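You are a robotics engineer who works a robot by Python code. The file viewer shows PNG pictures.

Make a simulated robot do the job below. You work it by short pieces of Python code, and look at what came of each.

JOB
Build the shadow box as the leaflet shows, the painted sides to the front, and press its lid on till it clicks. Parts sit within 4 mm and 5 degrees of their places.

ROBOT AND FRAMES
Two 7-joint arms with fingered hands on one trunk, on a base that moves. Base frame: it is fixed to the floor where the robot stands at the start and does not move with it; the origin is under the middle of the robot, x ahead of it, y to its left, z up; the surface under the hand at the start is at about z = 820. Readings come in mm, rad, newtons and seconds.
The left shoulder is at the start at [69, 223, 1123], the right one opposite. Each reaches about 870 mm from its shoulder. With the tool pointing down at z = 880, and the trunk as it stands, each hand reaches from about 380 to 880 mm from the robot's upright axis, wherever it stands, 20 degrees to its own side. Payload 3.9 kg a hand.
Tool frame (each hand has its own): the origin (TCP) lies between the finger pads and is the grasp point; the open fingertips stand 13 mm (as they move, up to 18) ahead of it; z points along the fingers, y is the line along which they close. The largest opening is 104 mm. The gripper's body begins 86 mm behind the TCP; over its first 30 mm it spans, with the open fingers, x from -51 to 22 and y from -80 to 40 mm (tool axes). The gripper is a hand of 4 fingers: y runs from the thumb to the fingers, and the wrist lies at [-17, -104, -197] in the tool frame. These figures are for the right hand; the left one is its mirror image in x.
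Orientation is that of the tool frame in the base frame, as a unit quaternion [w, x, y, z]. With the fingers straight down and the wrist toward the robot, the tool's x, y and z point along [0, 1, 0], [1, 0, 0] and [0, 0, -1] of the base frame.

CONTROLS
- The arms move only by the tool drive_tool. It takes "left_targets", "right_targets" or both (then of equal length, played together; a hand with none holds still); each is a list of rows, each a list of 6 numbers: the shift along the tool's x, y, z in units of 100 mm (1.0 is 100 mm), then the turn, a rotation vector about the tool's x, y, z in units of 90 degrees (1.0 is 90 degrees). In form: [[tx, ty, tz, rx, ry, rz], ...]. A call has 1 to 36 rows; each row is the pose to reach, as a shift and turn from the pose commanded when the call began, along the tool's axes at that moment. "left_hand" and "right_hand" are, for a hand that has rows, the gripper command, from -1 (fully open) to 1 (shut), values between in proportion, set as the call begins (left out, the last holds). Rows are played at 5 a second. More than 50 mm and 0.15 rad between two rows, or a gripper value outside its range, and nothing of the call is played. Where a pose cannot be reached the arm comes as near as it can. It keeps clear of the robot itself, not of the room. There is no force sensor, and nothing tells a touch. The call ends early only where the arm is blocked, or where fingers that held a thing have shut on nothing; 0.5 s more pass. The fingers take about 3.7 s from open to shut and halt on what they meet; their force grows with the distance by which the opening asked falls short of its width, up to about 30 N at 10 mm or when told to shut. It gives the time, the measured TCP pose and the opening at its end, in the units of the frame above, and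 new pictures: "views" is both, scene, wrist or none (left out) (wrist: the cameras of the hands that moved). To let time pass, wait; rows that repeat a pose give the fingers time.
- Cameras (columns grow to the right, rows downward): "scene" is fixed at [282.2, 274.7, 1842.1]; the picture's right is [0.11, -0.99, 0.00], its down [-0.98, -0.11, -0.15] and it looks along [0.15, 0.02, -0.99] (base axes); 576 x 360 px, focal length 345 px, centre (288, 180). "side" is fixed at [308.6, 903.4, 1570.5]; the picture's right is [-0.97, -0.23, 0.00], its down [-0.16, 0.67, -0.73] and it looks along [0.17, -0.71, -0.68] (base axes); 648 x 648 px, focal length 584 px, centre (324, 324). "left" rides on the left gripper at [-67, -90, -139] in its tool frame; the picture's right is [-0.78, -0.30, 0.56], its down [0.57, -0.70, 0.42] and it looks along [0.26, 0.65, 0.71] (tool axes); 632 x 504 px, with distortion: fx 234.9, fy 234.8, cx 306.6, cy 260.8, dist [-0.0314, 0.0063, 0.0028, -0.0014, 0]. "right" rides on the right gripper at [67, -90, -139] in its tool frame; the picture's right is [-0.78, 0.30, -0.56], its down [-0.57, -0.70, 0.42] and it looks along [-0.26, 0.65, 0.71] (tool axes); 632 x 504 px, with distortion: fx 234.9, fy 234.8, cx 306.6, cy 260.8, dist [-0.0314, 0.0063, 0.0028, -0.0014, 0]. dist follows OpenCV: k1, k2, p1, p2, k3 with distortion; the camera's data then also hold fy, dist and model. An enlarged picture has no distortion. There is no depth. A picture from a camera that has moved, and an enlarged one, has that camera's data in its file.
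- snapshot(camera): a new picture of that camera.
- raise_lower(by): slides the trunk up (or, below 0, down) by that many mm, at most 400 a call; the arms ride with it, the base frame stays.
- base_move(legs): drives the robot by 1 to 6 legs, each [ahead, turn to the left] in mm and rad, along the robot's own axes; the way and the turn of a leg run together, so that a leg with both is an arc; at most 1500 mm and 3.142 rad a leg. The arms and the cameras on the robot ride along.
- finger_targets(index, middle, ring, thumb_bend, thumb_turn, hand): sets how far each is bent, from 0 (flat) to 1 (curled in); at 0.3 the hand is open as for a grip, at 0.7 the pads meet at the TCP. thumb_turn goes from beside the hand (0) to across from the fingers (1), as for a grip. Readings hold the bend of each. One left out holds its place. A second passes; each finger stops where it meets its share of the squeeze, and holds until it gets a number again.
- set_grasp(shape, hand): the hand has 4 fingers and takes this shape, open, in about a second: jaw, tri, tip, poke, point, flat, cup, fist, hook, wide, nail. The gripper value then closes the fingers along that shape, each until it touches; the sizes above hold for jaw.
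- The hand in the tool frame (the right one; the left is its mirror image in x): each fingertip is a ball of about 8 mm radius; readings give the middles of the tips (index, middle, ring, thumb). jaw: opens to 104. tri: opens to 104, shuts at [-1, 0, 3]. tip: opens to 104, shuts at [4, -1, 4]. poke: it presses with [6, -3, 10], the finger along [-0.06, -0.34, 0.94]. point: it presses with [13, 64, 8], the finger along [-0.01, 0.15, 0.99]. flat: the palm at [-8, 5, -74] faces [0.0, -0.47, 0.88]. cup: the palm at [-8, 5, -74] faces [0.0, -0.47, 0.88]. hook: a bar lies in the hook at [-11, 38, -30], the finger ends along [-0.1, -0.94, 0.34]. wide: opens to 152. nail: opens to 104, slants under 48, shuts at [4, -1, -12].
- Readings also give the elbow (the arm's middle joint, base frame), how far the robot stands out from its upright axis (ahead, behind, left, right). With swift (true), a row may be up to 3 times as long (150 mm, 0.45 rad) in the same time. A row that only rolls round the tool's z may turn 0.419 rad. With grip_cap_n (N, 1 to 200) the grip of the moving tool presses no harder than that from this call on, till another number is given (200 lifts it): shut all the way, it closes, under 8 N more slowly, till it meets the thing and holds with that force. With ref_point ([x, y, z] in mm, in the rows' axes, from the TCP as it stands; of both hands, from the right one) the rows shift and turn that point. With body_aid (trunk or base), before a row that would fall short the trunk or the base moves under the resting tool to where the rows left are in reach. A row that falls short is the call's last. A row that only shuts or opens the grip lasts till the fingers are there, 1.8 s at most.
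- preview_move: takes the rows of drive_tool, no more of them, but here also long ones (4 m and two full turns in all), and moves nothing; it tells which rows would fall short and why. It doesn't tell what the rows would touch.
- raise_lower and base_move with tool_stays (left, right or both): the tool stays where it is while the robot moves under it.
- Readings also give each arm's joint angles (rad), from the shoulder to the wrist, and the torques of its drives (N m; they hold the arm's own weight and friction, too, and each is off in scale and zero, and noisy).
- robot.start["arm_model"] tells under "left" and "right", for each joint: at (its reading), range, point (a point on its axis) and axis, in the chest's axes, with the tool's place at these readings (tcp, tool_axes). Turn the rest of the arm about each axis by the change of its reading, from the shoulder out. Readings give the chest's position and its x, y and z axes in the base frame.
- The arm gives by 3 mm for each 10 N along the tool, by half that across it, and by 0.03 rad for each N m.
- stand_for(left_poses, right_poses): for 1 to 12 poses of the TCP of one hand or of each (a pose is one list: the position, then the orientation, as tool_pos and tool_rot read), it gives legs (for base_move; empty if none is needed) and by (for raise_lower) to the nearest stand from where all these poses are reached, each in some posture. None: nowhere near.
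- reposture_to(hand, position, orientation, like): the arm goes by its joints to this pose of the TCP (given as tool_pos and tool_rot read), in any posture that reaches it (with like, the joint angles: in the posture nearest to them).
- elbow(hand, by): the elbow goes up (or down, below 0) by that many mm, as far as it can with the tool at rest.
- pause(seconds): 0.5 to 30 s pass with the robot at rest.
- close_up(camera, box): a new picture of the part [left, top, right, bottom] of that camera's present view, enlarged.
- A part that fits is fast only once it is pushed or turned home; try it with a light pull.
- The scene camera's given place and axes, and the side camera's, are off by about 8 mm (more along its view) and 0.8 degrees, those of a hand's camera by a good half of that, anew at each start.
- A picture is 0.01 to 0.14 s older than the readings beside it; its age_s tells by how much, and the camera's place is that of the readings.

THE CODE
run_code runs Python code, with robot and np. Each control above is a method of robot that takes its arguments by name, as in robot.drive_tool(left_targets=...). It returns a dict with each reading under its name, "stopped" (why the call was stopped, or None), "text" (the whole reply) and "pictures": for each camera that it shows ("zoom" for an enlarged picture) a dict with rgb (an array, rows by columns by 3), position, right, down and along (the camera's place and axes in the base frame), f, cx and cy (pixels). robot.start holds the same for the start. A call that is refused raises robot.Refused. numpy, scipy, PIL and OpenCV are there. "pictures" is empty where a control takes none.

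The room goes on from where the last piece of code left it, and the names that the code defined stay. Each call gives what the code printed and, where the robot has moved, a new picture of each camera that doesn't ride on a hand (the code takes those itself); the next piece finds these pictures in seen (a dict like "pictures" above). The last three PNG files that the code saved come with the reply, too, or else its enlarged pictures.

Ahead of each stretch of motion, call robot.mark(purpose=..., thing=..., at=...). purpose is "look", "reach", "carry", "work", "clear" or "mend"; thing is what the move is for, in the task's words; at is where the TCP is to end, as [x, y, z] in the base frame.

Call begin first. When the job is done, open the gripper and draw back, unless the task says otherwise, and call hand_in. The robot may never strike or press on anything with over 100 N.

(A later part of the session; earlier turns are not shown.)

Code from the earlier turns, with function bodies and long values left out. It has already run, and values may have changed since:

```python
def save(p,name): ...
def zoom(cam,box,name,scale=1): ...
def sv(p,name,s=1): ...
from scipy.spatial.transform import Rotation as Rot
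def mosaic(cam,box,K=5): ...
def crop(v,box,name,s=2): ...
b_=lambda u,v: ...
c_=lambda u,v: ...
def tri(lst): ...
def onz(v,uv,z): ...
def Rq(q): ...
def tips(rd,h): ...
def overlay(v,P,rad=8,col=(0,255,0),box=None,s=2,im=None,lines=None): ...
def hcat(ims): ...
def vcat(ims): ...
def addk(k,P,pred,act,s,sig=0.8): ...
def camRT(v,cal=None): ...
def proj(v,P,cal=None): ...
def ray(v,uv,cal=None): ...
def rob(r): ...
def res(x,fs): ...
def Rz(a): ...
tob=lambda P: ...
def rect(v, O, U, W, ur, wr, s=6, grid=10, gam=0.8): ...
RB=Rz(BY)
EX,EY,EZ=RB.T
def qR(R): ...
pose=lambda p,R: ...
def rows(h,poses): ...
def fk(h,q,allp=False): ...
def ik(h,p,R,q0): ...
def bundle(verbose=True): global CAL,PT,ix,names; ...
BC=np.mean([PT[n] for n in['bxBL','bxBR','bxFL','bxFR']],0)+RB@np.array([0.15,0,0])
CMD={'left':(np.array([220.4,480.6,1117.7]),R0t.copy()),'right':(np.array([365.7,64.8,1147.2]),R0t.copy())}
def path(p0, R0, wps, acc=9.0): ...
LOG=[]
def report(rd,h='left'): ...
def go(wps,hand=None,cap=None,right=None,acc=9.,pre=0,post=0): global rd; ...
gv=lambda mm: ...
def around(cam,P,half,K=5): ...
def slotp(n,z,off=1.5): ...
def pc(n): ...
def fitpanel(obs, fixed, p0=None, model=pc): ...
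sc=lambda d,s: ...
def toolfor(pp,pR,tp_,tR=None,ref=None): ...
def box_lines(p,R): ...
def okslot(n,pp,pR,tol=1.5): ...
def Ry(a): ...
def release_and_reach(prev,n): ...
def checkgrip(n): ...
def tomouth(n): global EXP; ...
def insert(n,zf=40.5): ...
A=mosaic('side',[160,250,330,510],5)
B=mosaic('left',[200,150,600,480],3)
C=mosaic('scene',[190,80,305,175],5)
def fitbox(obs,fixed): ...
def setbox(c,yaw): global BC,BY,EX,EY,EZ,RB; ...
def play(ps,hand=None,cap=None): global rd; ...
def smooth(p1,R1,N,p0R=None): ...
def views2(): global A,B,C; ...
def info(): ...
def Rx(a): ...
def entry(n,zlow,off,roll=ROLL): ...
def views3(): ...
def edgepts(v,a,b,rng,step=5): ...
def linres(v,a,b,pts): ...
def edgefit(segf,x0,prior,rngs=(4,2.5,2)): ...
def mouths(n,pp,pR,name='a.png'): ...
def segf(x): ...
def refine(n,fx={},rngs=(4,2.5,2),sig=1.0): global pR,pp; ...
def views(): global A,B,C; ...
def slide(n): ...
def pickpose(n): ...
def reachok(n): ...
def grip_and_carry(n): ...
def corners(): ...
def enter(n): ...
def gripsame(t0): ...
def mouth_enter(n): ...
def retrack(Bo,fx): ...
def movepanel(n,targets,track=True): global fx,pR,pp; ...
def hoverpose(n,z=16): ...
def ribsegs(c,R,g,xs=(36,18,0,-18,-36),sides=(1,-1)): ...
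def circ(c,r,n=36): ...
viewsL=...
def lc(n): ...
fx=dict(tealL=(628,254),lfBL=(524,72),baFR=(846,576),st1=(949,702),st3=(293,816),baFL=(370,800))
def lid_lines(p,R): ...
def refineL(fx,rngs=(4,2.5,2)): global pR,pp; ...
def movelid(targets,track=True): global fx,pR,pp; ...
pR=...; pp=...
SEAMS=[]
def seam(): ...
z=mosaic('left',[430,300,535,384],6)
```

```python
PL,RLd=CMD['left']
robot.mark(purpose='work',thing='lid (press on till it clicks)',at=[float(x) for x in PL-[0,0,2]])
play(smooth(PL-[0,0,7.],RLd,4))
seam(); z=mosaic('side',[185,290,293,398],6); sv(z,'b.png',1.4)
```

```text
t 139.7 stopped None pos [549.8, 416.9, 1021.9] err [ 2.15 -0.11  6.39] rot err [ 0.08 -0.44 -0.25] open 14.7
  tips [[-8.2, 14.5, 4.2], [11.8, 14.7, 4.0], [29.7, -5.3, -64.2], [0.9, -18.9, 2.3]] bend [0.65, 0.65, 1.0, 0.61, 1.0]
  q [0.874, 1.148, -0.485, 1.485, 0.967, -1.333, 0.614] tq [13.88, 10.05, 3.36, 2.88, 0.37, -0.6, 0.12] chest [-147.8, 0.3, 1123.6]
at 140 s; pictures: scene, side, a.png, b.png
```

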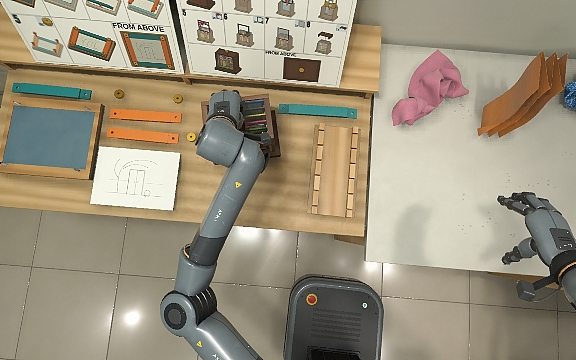

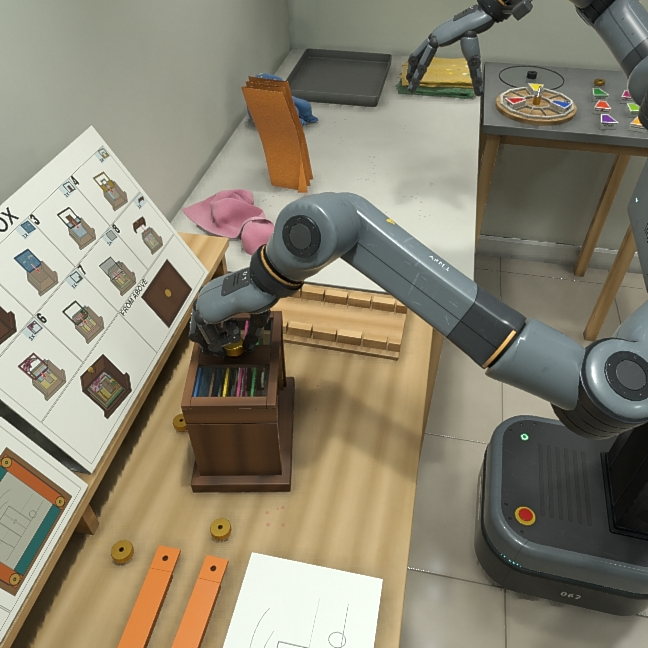

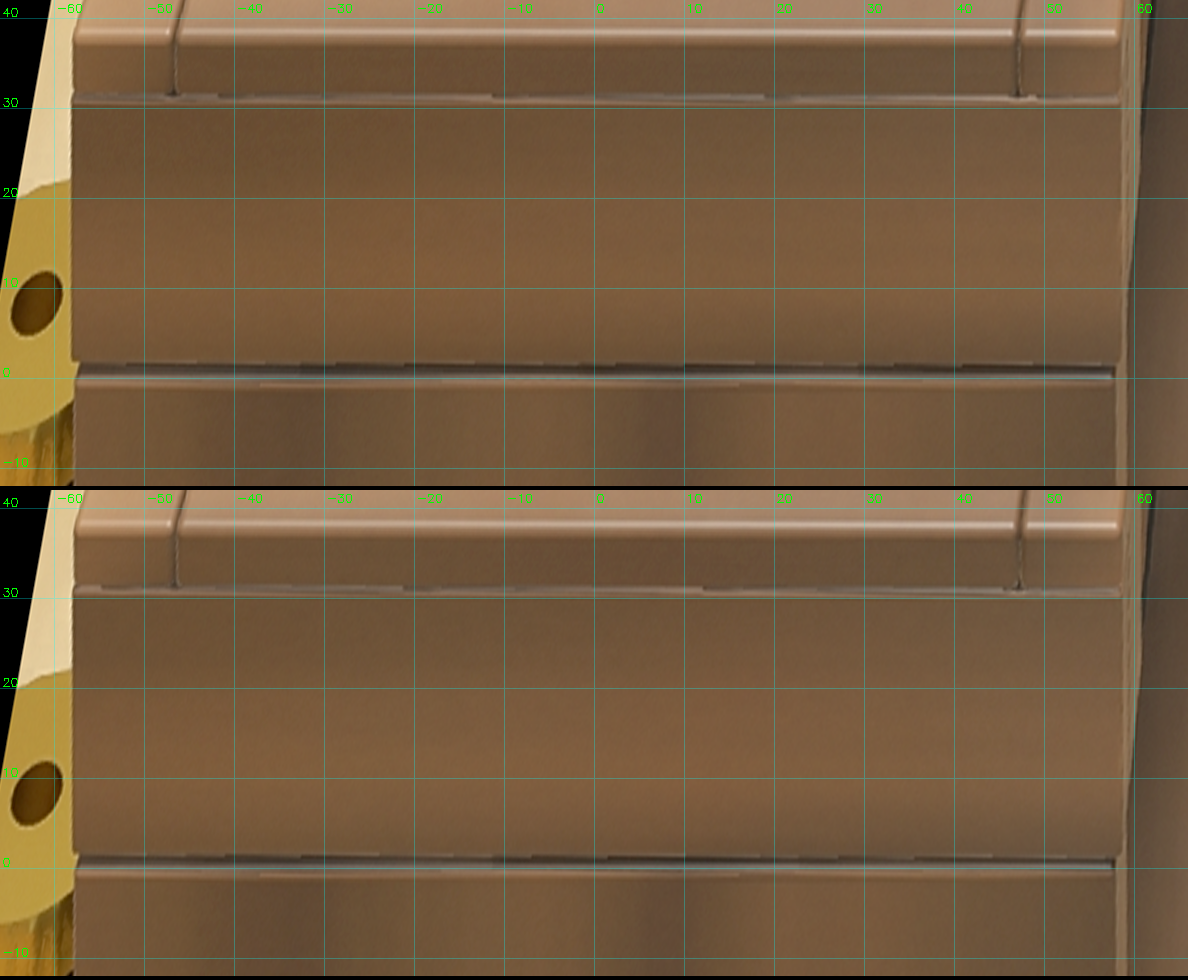

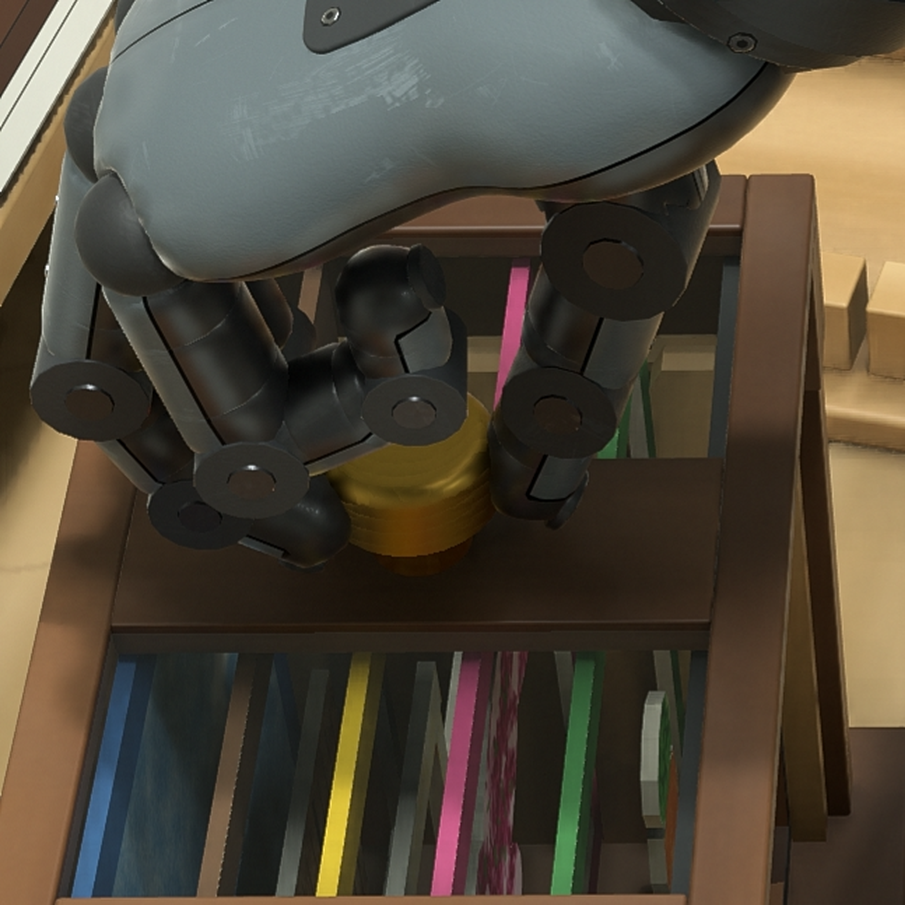

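```python
import inspect
s=robot.snapshot(camera='side')['pictures']['side']
sc=robot.snapshot(camera='scene')['pictures']['scene']
l=robot.snapshot(camera='left')['pictures']['left']
sv(s,'a.png',2); sv(sc,'b.png',2); sv(l,'c.png',2)
```

```text
at 140 s; pictures: a.png, b.png, c.png
```

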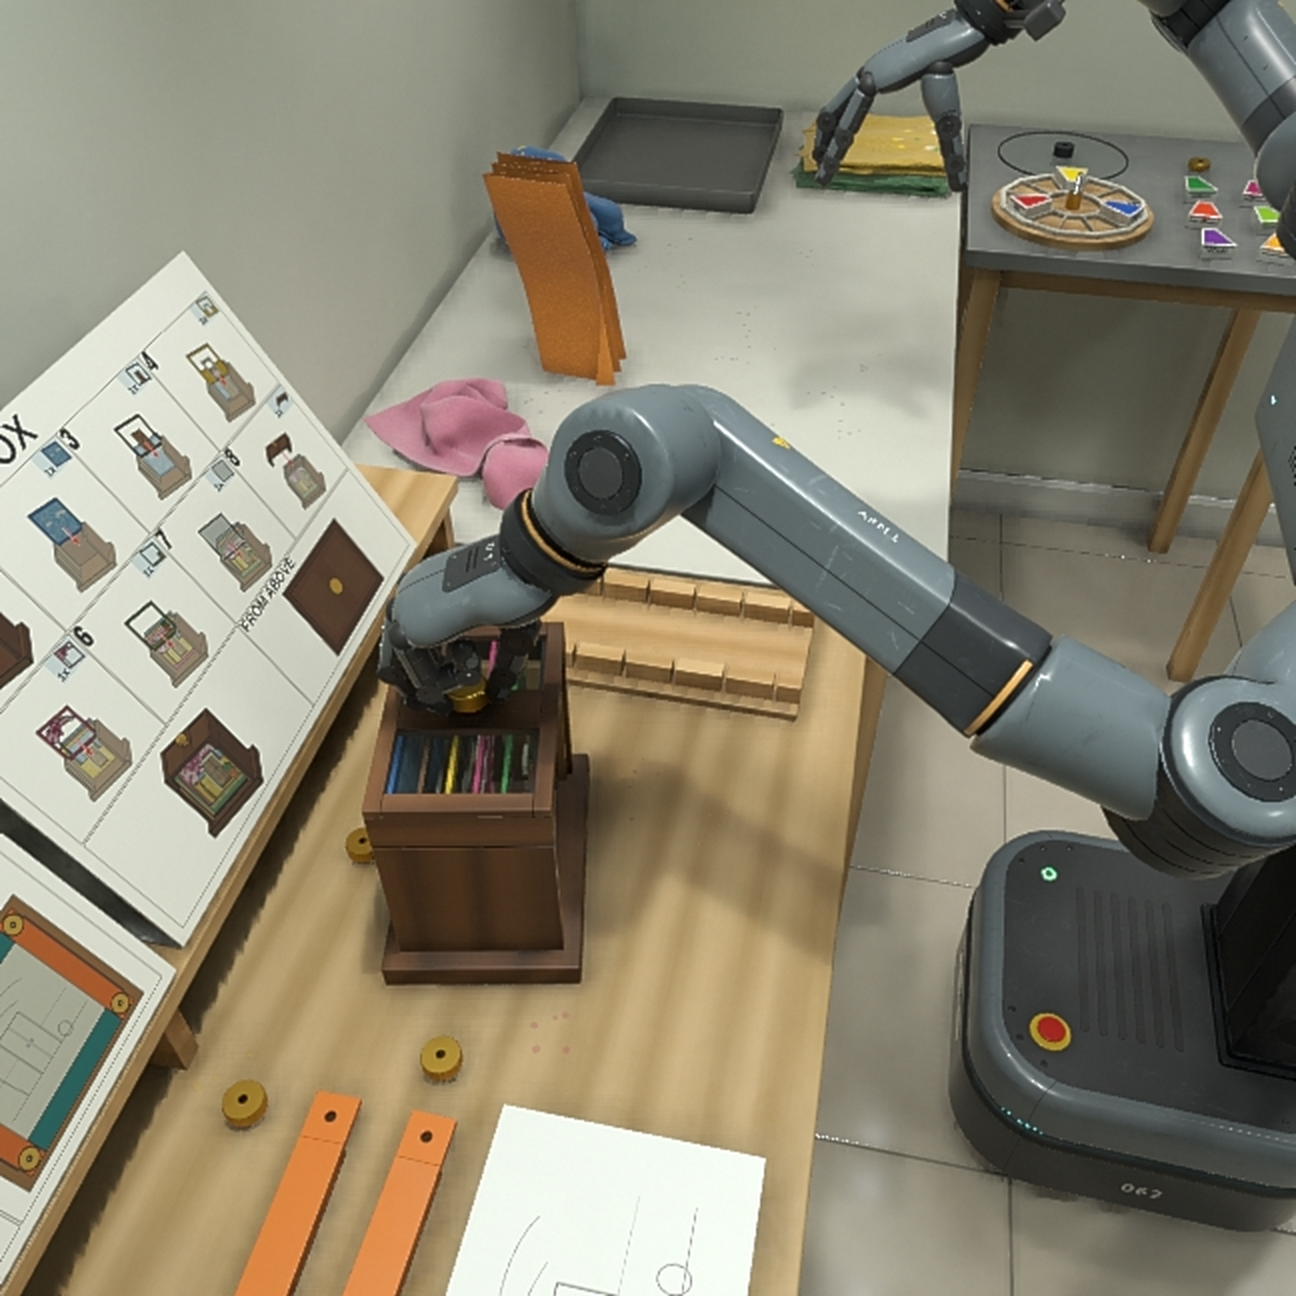

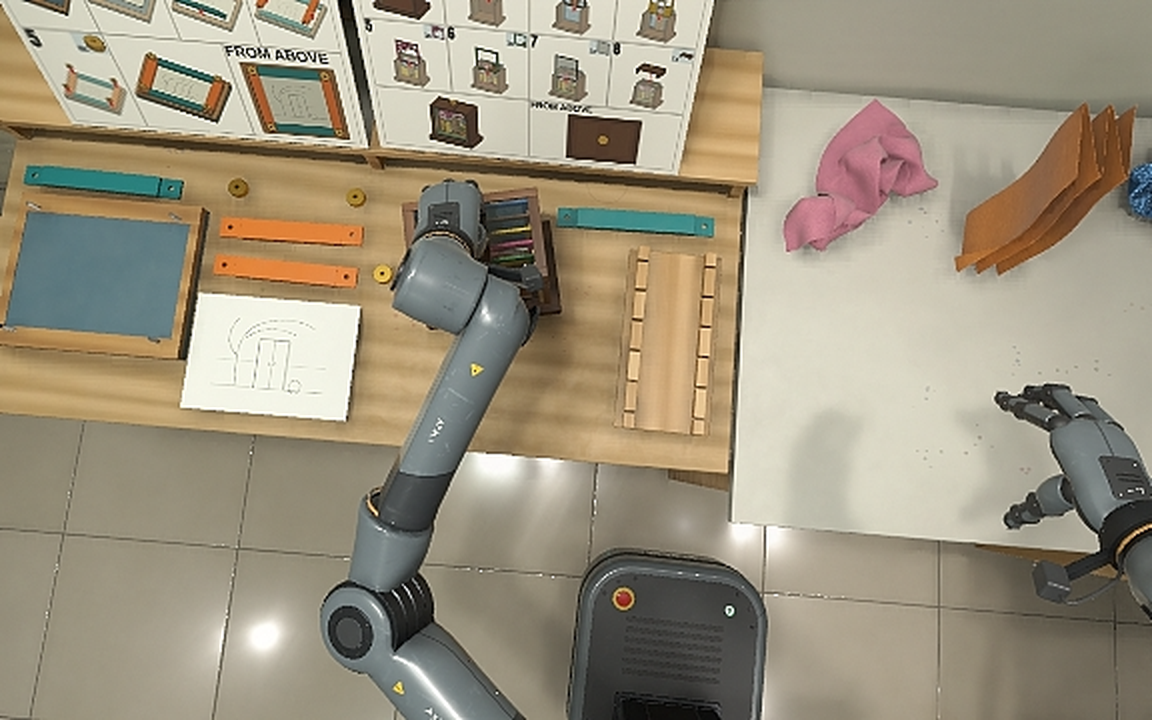

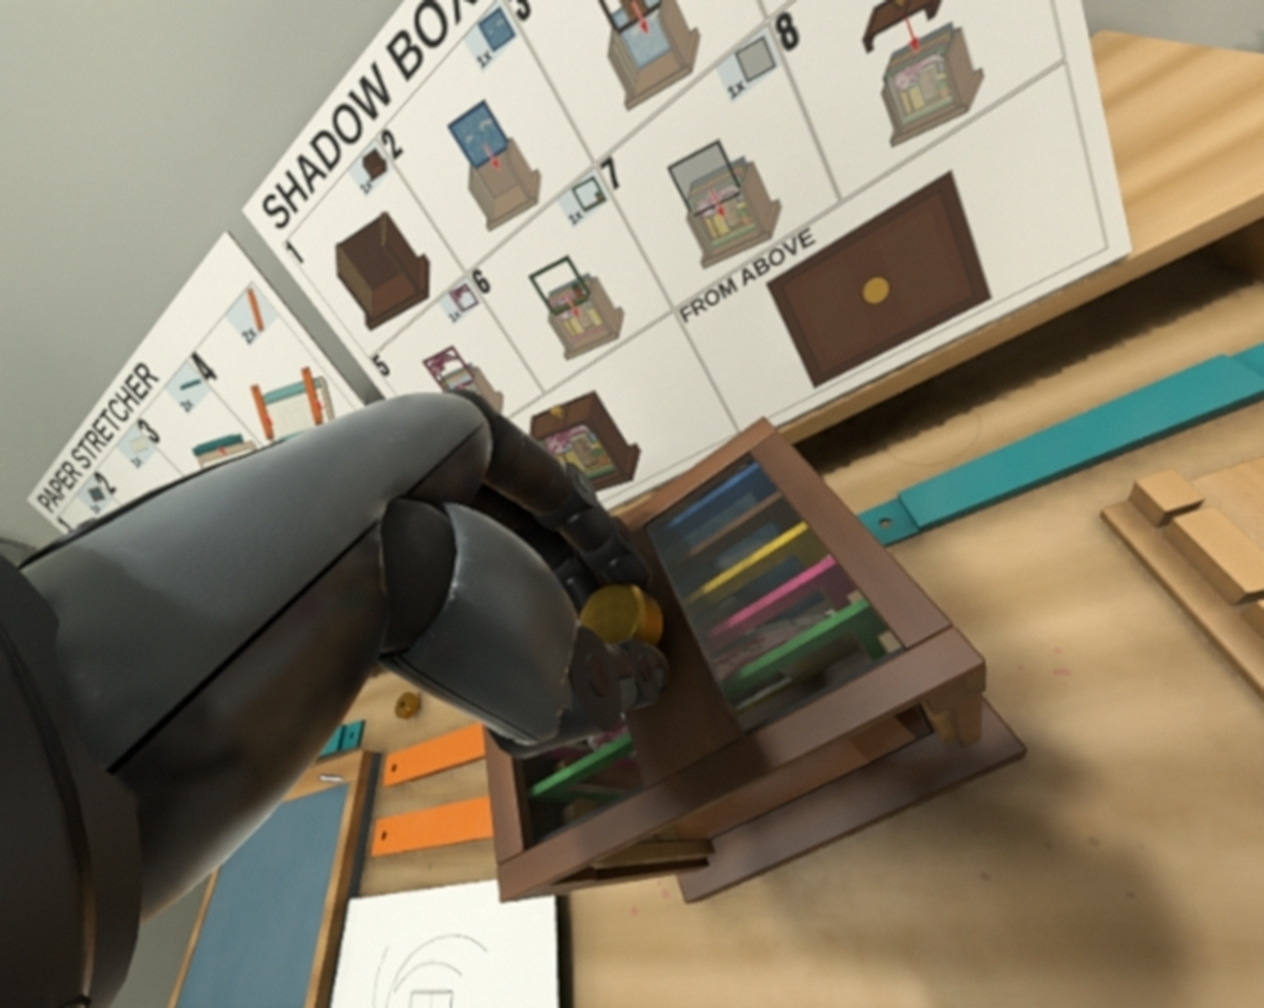

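```python
robot.mark(purpose='work',thing='lid',at=[float(x) for x in PL-np.array([0,0,2.])])
play(smooth(PL-np.array([0,0,11.5]),RLd,4))
seam()
```

```text
t 140.6 stopped None pos [549.5, 416.7, 1021.5] err [ 1.85 -0.31 10.49] rot err [ 0.18 -0.67 -0.15] open 14.7
  tips [[-8.2, 14.5, 4.2], [11.8, 14.7, 4.0], [29.7, -5.3, -64.2], [0.3, -19.2, 2.3]] bend [0.65, 0.65, 1.0, 0.61, 1.0]
  q [0.869, 1.148, -0.483, 1.489, 0.963, -1.328, 0.616] tq [9.37, 7.99, 1.78, 2.41, 1.23, -1.15, 0.03] chest [-148.3, -0.0, 1123.6]
at 141 s; pictures: scene, side, a.png
```

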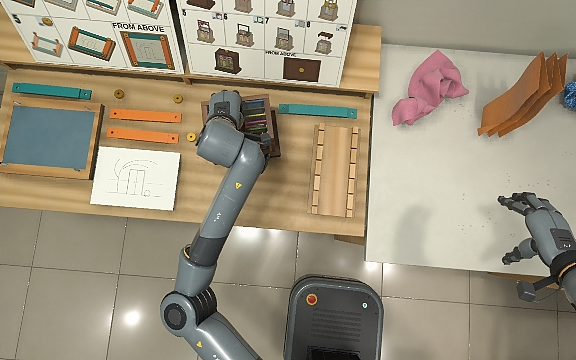

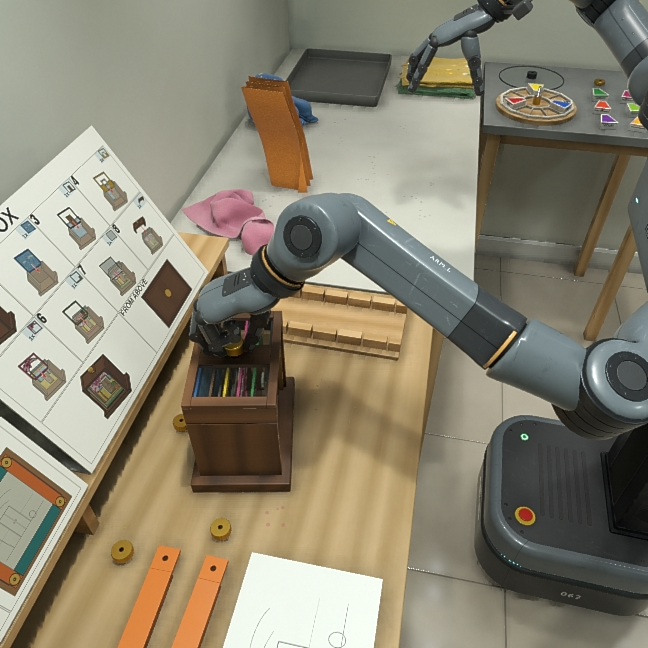

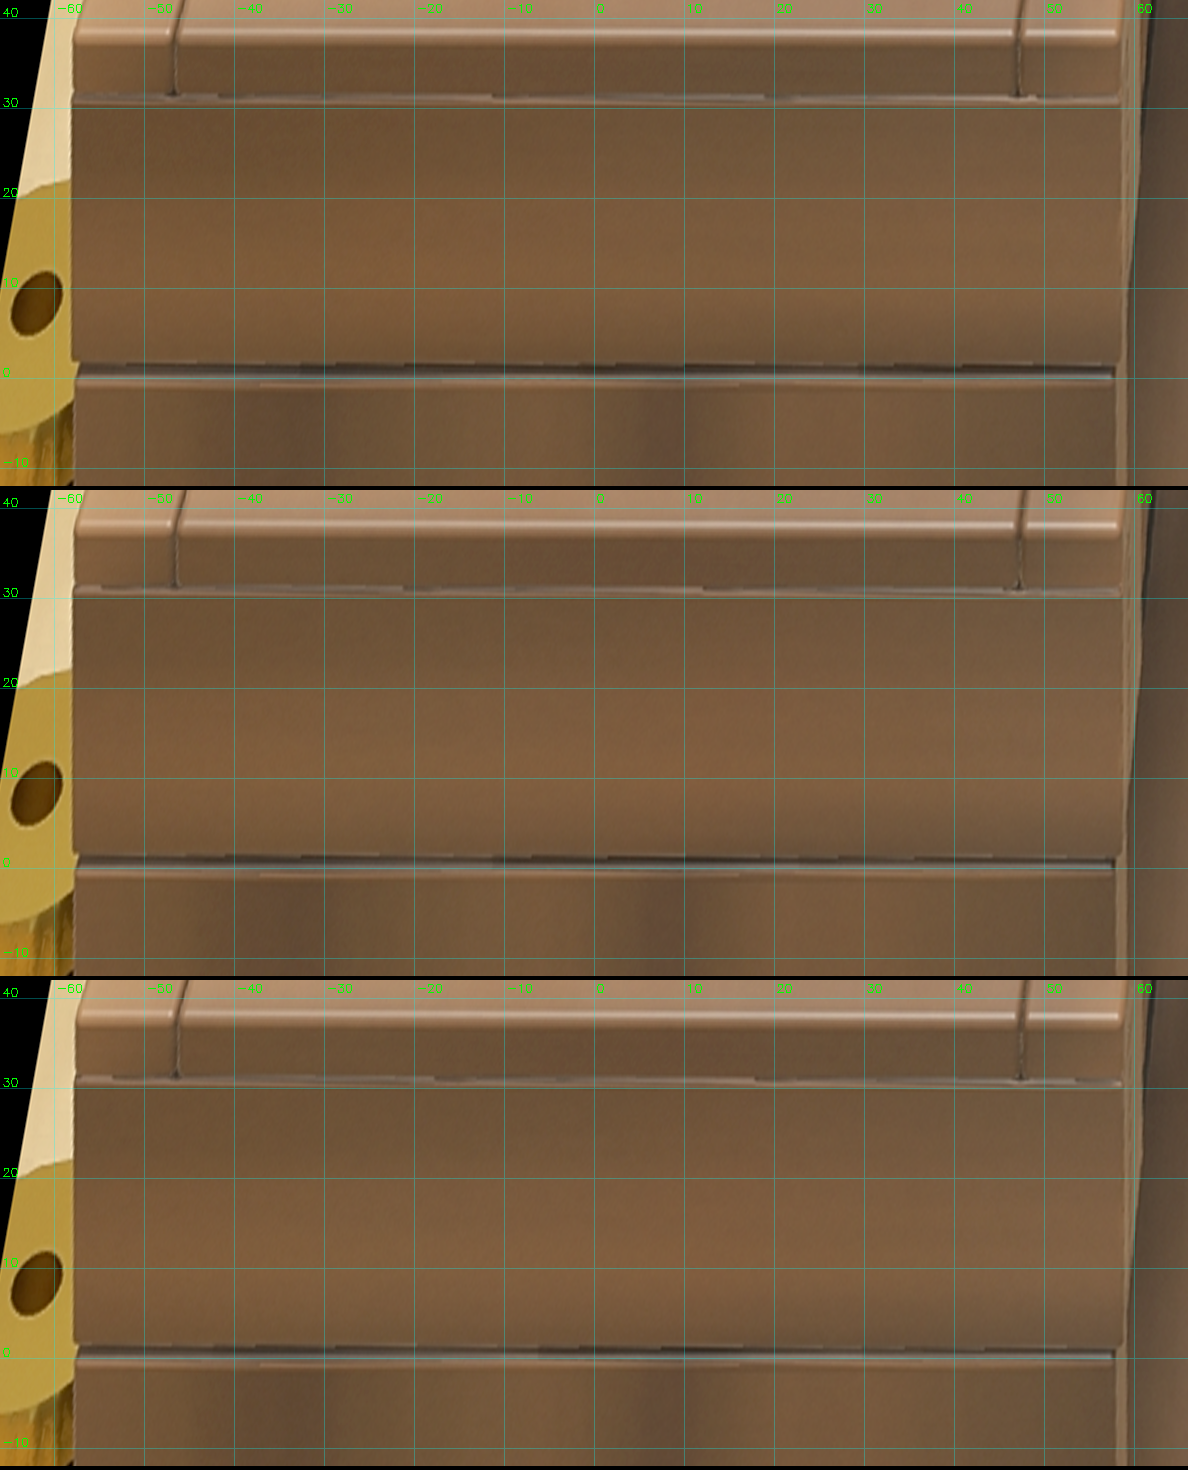

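```python
z1=robot.close_up(camera='side',box=[120,205,176,261])['pictures']['zoom']
z2=robot.close_up(camera='side',box=[72,350,142,420])['pictures']['zoom']
z3=robot.close_up(camera='left',box=[420,300,530,400])['pictures']['zoom']
sv(z1,'a.png',1.5); sv(z2,'b.png',1.5); sv(z3,'c.png',1.5)
am=robot.start['arm_model']['left']
print(am if len(str(am))<2500 else list(am.keys()))
for c,r in LOG[-6:]:
    print(np.round(c[0],1), r['left_tool_pos'], r['left_joint torques'])
```

```text
{'at': [-0.02618, 1.09816, 0.97128, 2.2246, 1.41599, -1.97624, 0.26389], 'range': [[-1.15192, 2.96706], [-0.40143, 2.56563], [-2.56563, 2.56563], [0.03491, 2.51327], [-2.86234, 2.86234], [-2.00713, 2.00713], [-3.00197, 3.00197]], 'point': [[69.8, 153.4, 0.1], [69.3, 222.9, 0.1], [67.7, 300.1, -39.3], [81.3, 491.7, -109.9], [142.7, 493.4, -15.0], [264.7, 497.3, 191.4], [297.8, 497.3, 147.5]], 'axis': [[0.0, -0.9553, -0.2957], [0.9997, 0.0078, -0.0249], [0.0182, -0.8904, 0.4548], [0.8148, -0.2504, -0.5229], [-0.471, 0.2398, -0.8489], [-0.2082, -0.9654, -0.1572], [-0.602, -0.0002, 0.7985]], 'slides': [False, False, False, False, False, False, False], 'tcp': [369.2, 480.5, -5.1], 'tool_axes': [[0.0, 1.0, 0.0002], [1.0, 0.0, 0.0002], [0.0002, 0.0002, -1.0]]}
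[360.4 426.1 876.8] [363.1, 426.3, 876.2] [10.1, 15.6, 6.73, 4.34, -1.27, 0.32, 0.1]
[ 547.2  417.3 1058.7] [549.1, 419.0, 1058.2] [24.11, 14.37, 6.75, 4.41, -1.62, 0.37, 0.15]
[ 548.4  416.2 1030.9] [549.6, 415.7, 1030.5] [25.04, 15.12, 6.59, 3.82, -1.58, 0.29, 0.16]
[ 547.6  417.  1022.5] [549.6, 417.6, 1023.1] [22.6, 14.37, 6.51, 3.85, -1.19, 0.21, 0.13]
[ 547.6  417.  1015.5] [549.8, 416.9, 1021.9] [13.88, 10.05, 3.36, 2.88, 0.37, -0.6, 0.12]
[ 547.6  417.  1011. ] [549.5, 416.7, 1021.5] [9.37, 7.99, 1.78, 2.41, 1.23, -1.15, 0.03]
at 141 s; pictures: a.png, b.png, c.png
```

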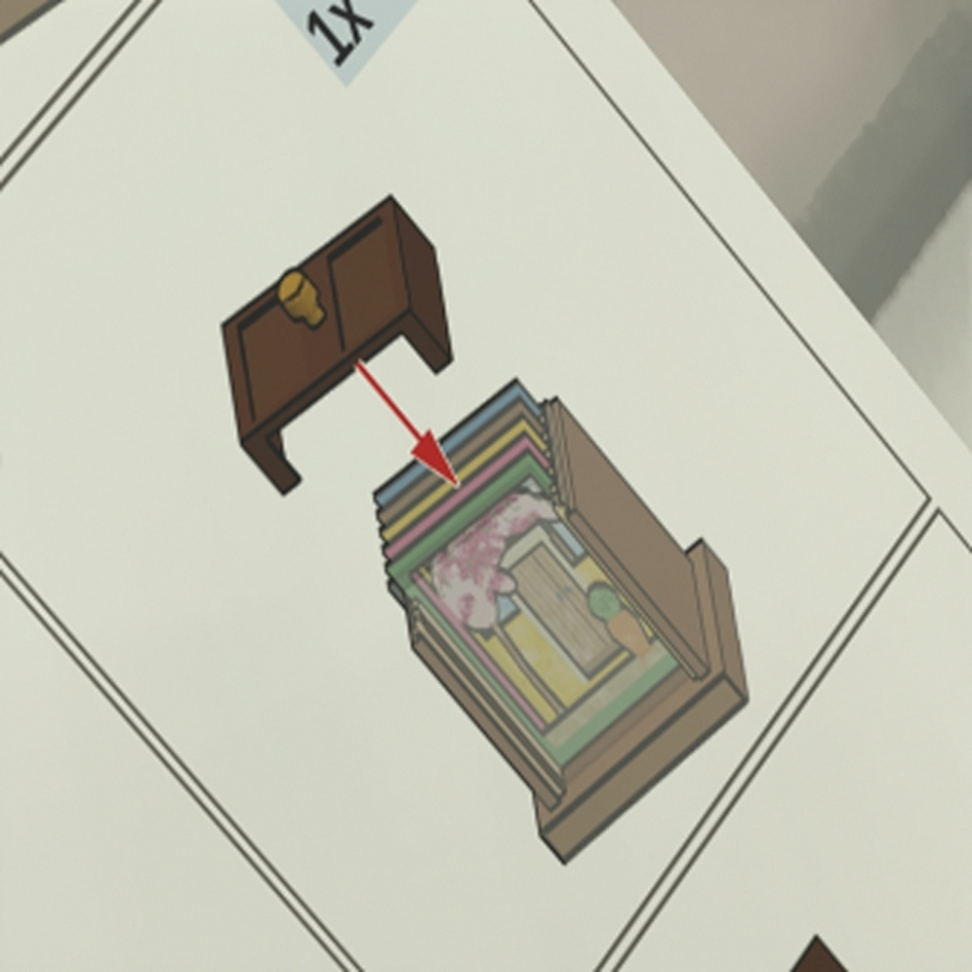

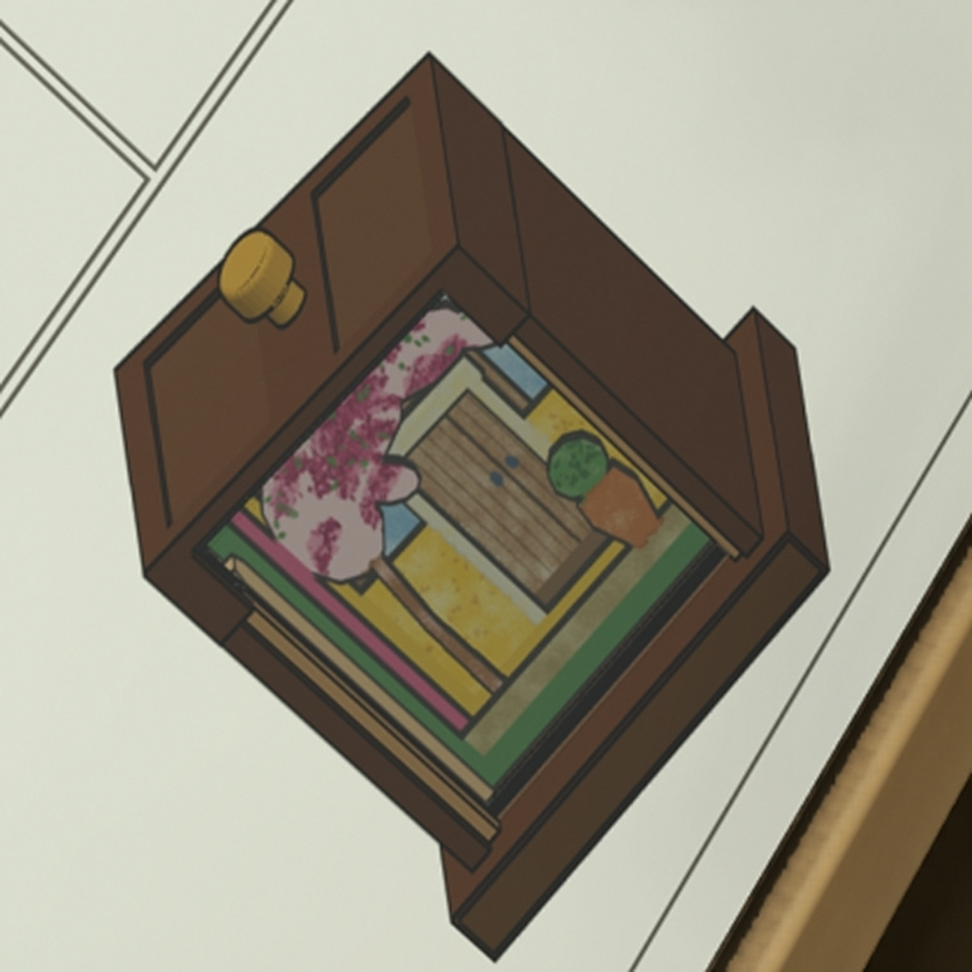

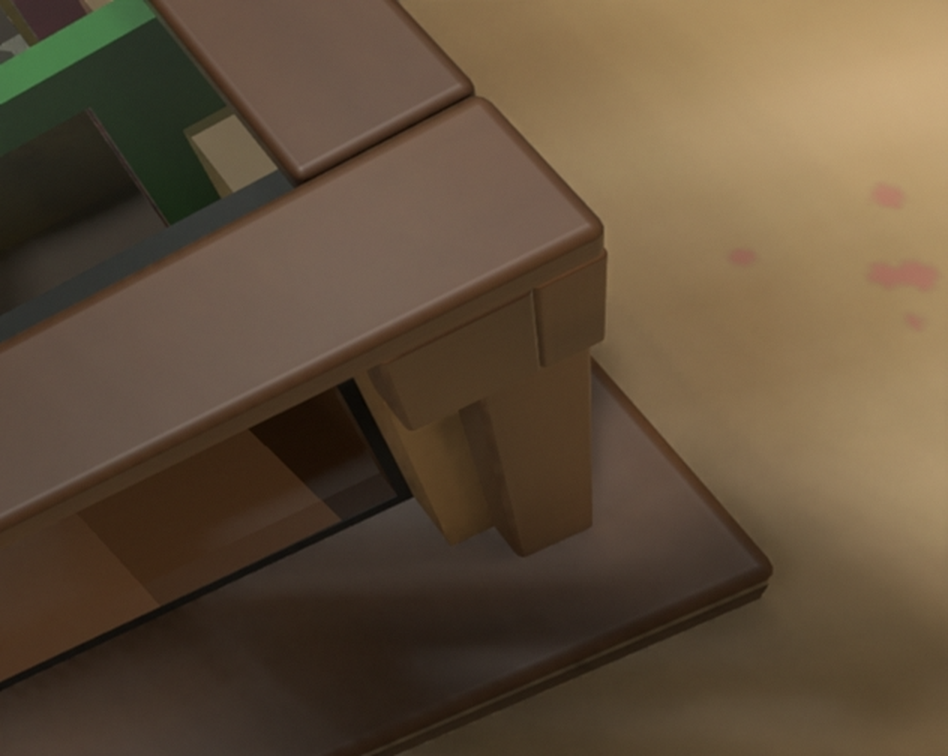

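```python
Bpre=mosaic('side',[180,440,300,500],6)
robot.mark(purpose='work',thing='lid',at=[float(x) for x in PL+np.array([0,0,2.5])])
play(smooth(PL+np.array([0,0,2.5]),RLd,5))
seam()
Bpost=mosaic('side',[180,440,300,500],6)
sv(vcat([Bpre['rgb'],Bpost['rgb']]),'b.png',1)
```

```text
t 141.9 stopped None pos [548.2, 417.0, 1024.7] err [ 0.55 -0.01 -0.31] rot err [ 0.02  0.05 -0.25] open 14.6
  tips [[-8.2, 14.5, 4.2], [11.8, 14.7, 4.0], [29.7, -5.3, -64.2], [0.7, -19.3, 2.4]] bend [0.65, 0.65, 1.0, 0.61, 1.0]
  q [0.885, 1.147, -0.483, 1.48, 0.972, -1.347, 0.609] tq [24.6, 13.83, 6.95, 3.88, -1.5, 0.23, 0.03] chest [-147.7, 0.5, 1124.1]
at 142 s; pictures: scene, side, a.png, b.png
```

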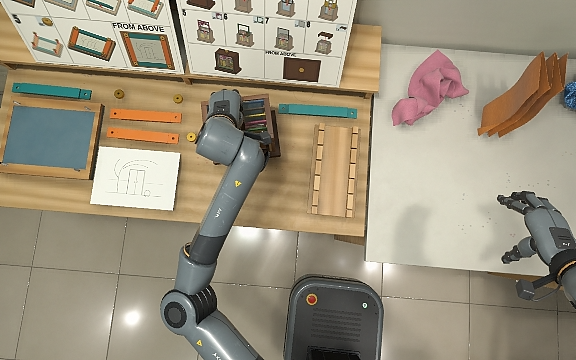

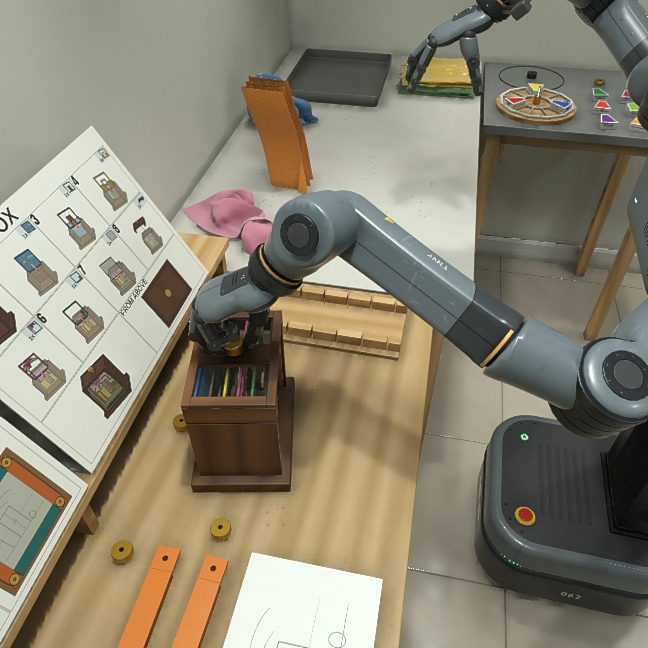

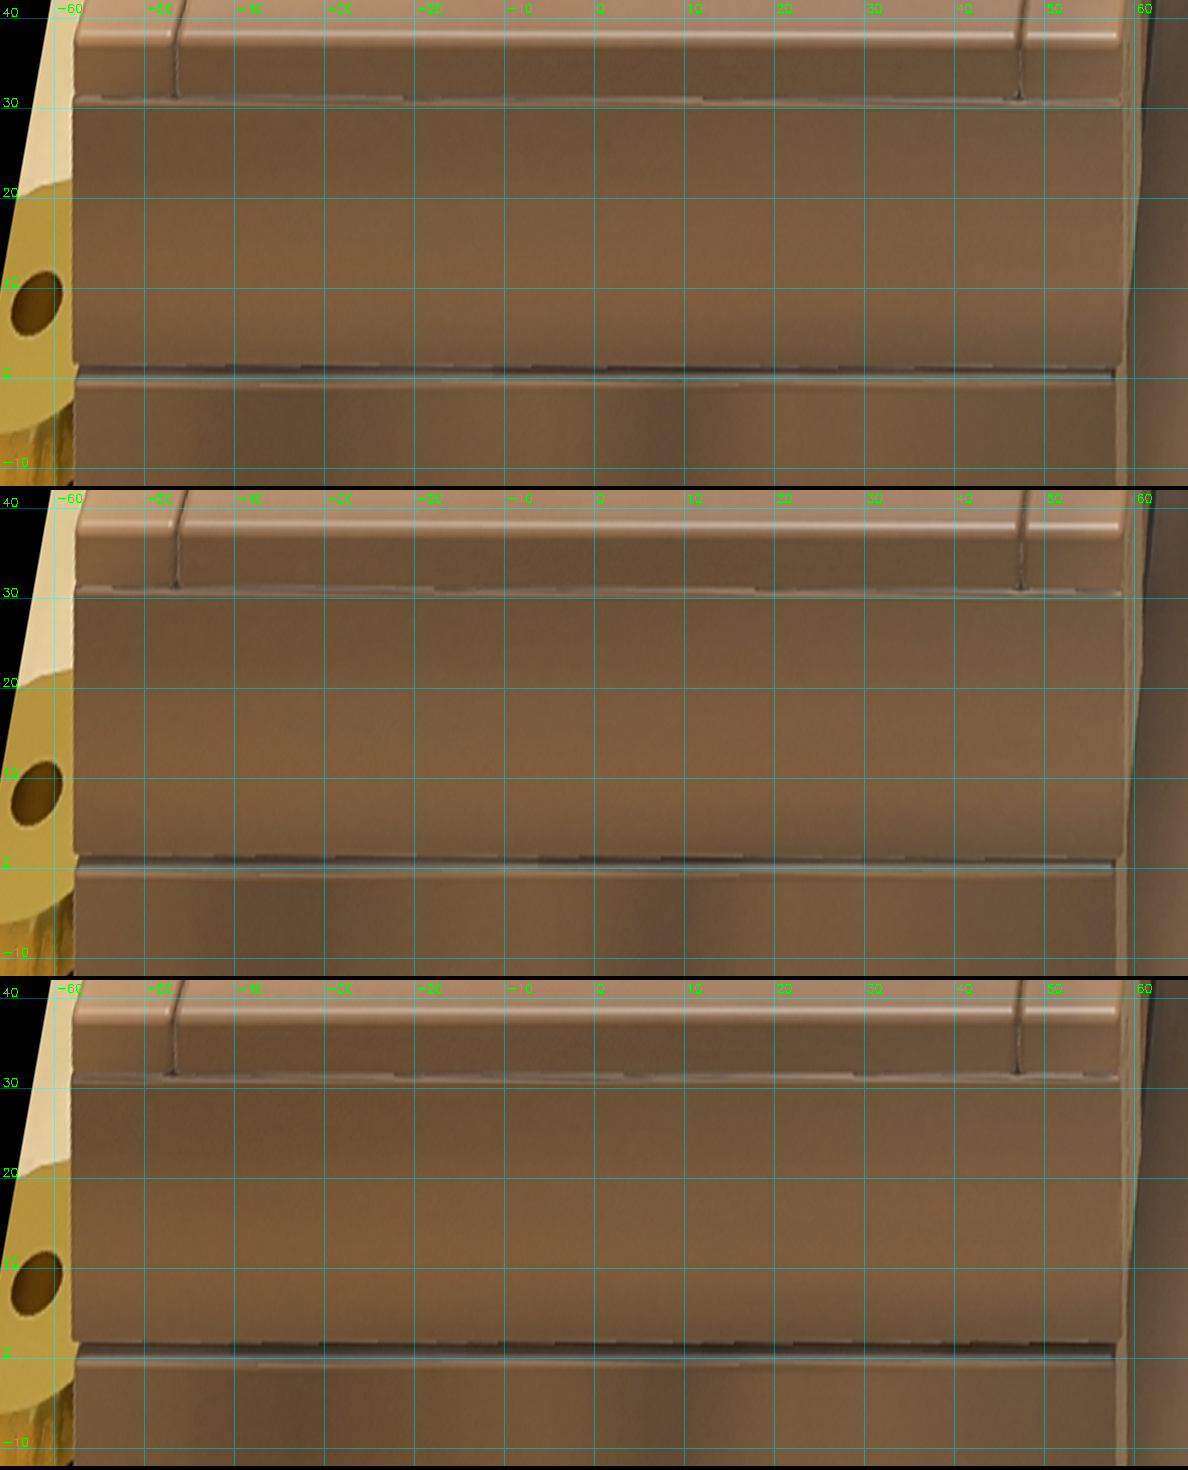

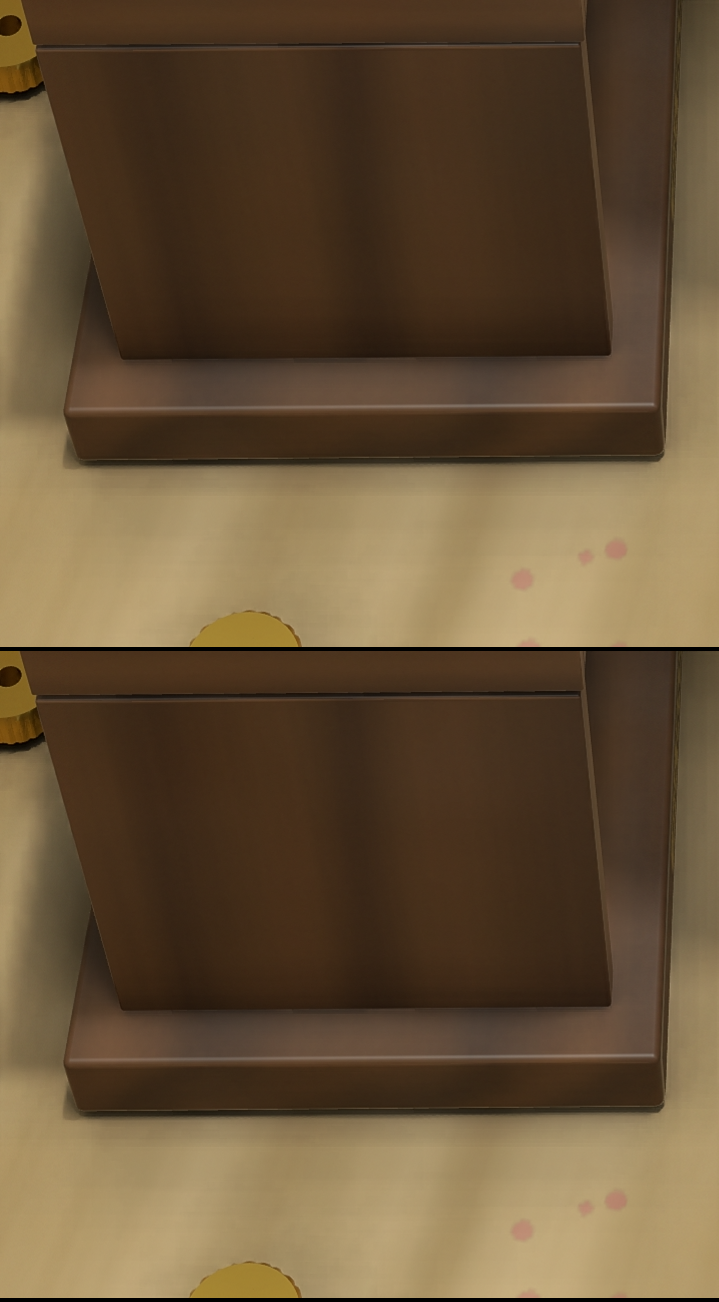

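```python
robot.mark(purpose='work',thing='lid',at=[float(x) for x in PL+np.array([0,0,5.])])
play(smooth(PL+np.array([0,0,5.]),RLd,2))
seam()
Bpost=mosaic('side',[180,440,300,500],6)
sv(vcat([Bpre['rgb'],Bpost['rgb']]),'b.png',1)
```

```text
t 142.8 stopped None pos [548.7, 418.2, 1026.4] err [ 1.05  1.19 -1.11] rot err [-0.05 -0.04 -0.25] open 14.6
  tips [[-8.2, 14.5, 4.2], [11.8, 14.7, 4.0], [30.2, -3.7, -65.2], [-0.7, -19.2, 3.2]] bend [0.64, 0.65, 1.0, 0.61, 1.0]
  q [0.89, 1.148, -0.482, 1.48, 0.976, -1.351, 0.606] tq [24.39, 13.94, 6.68, 3.79, -1.52, 0.2, 0.07] chest [-147.7, 0.5, 1124.2]
at 143 s; pictures: scene, side, a.png, b.png
```

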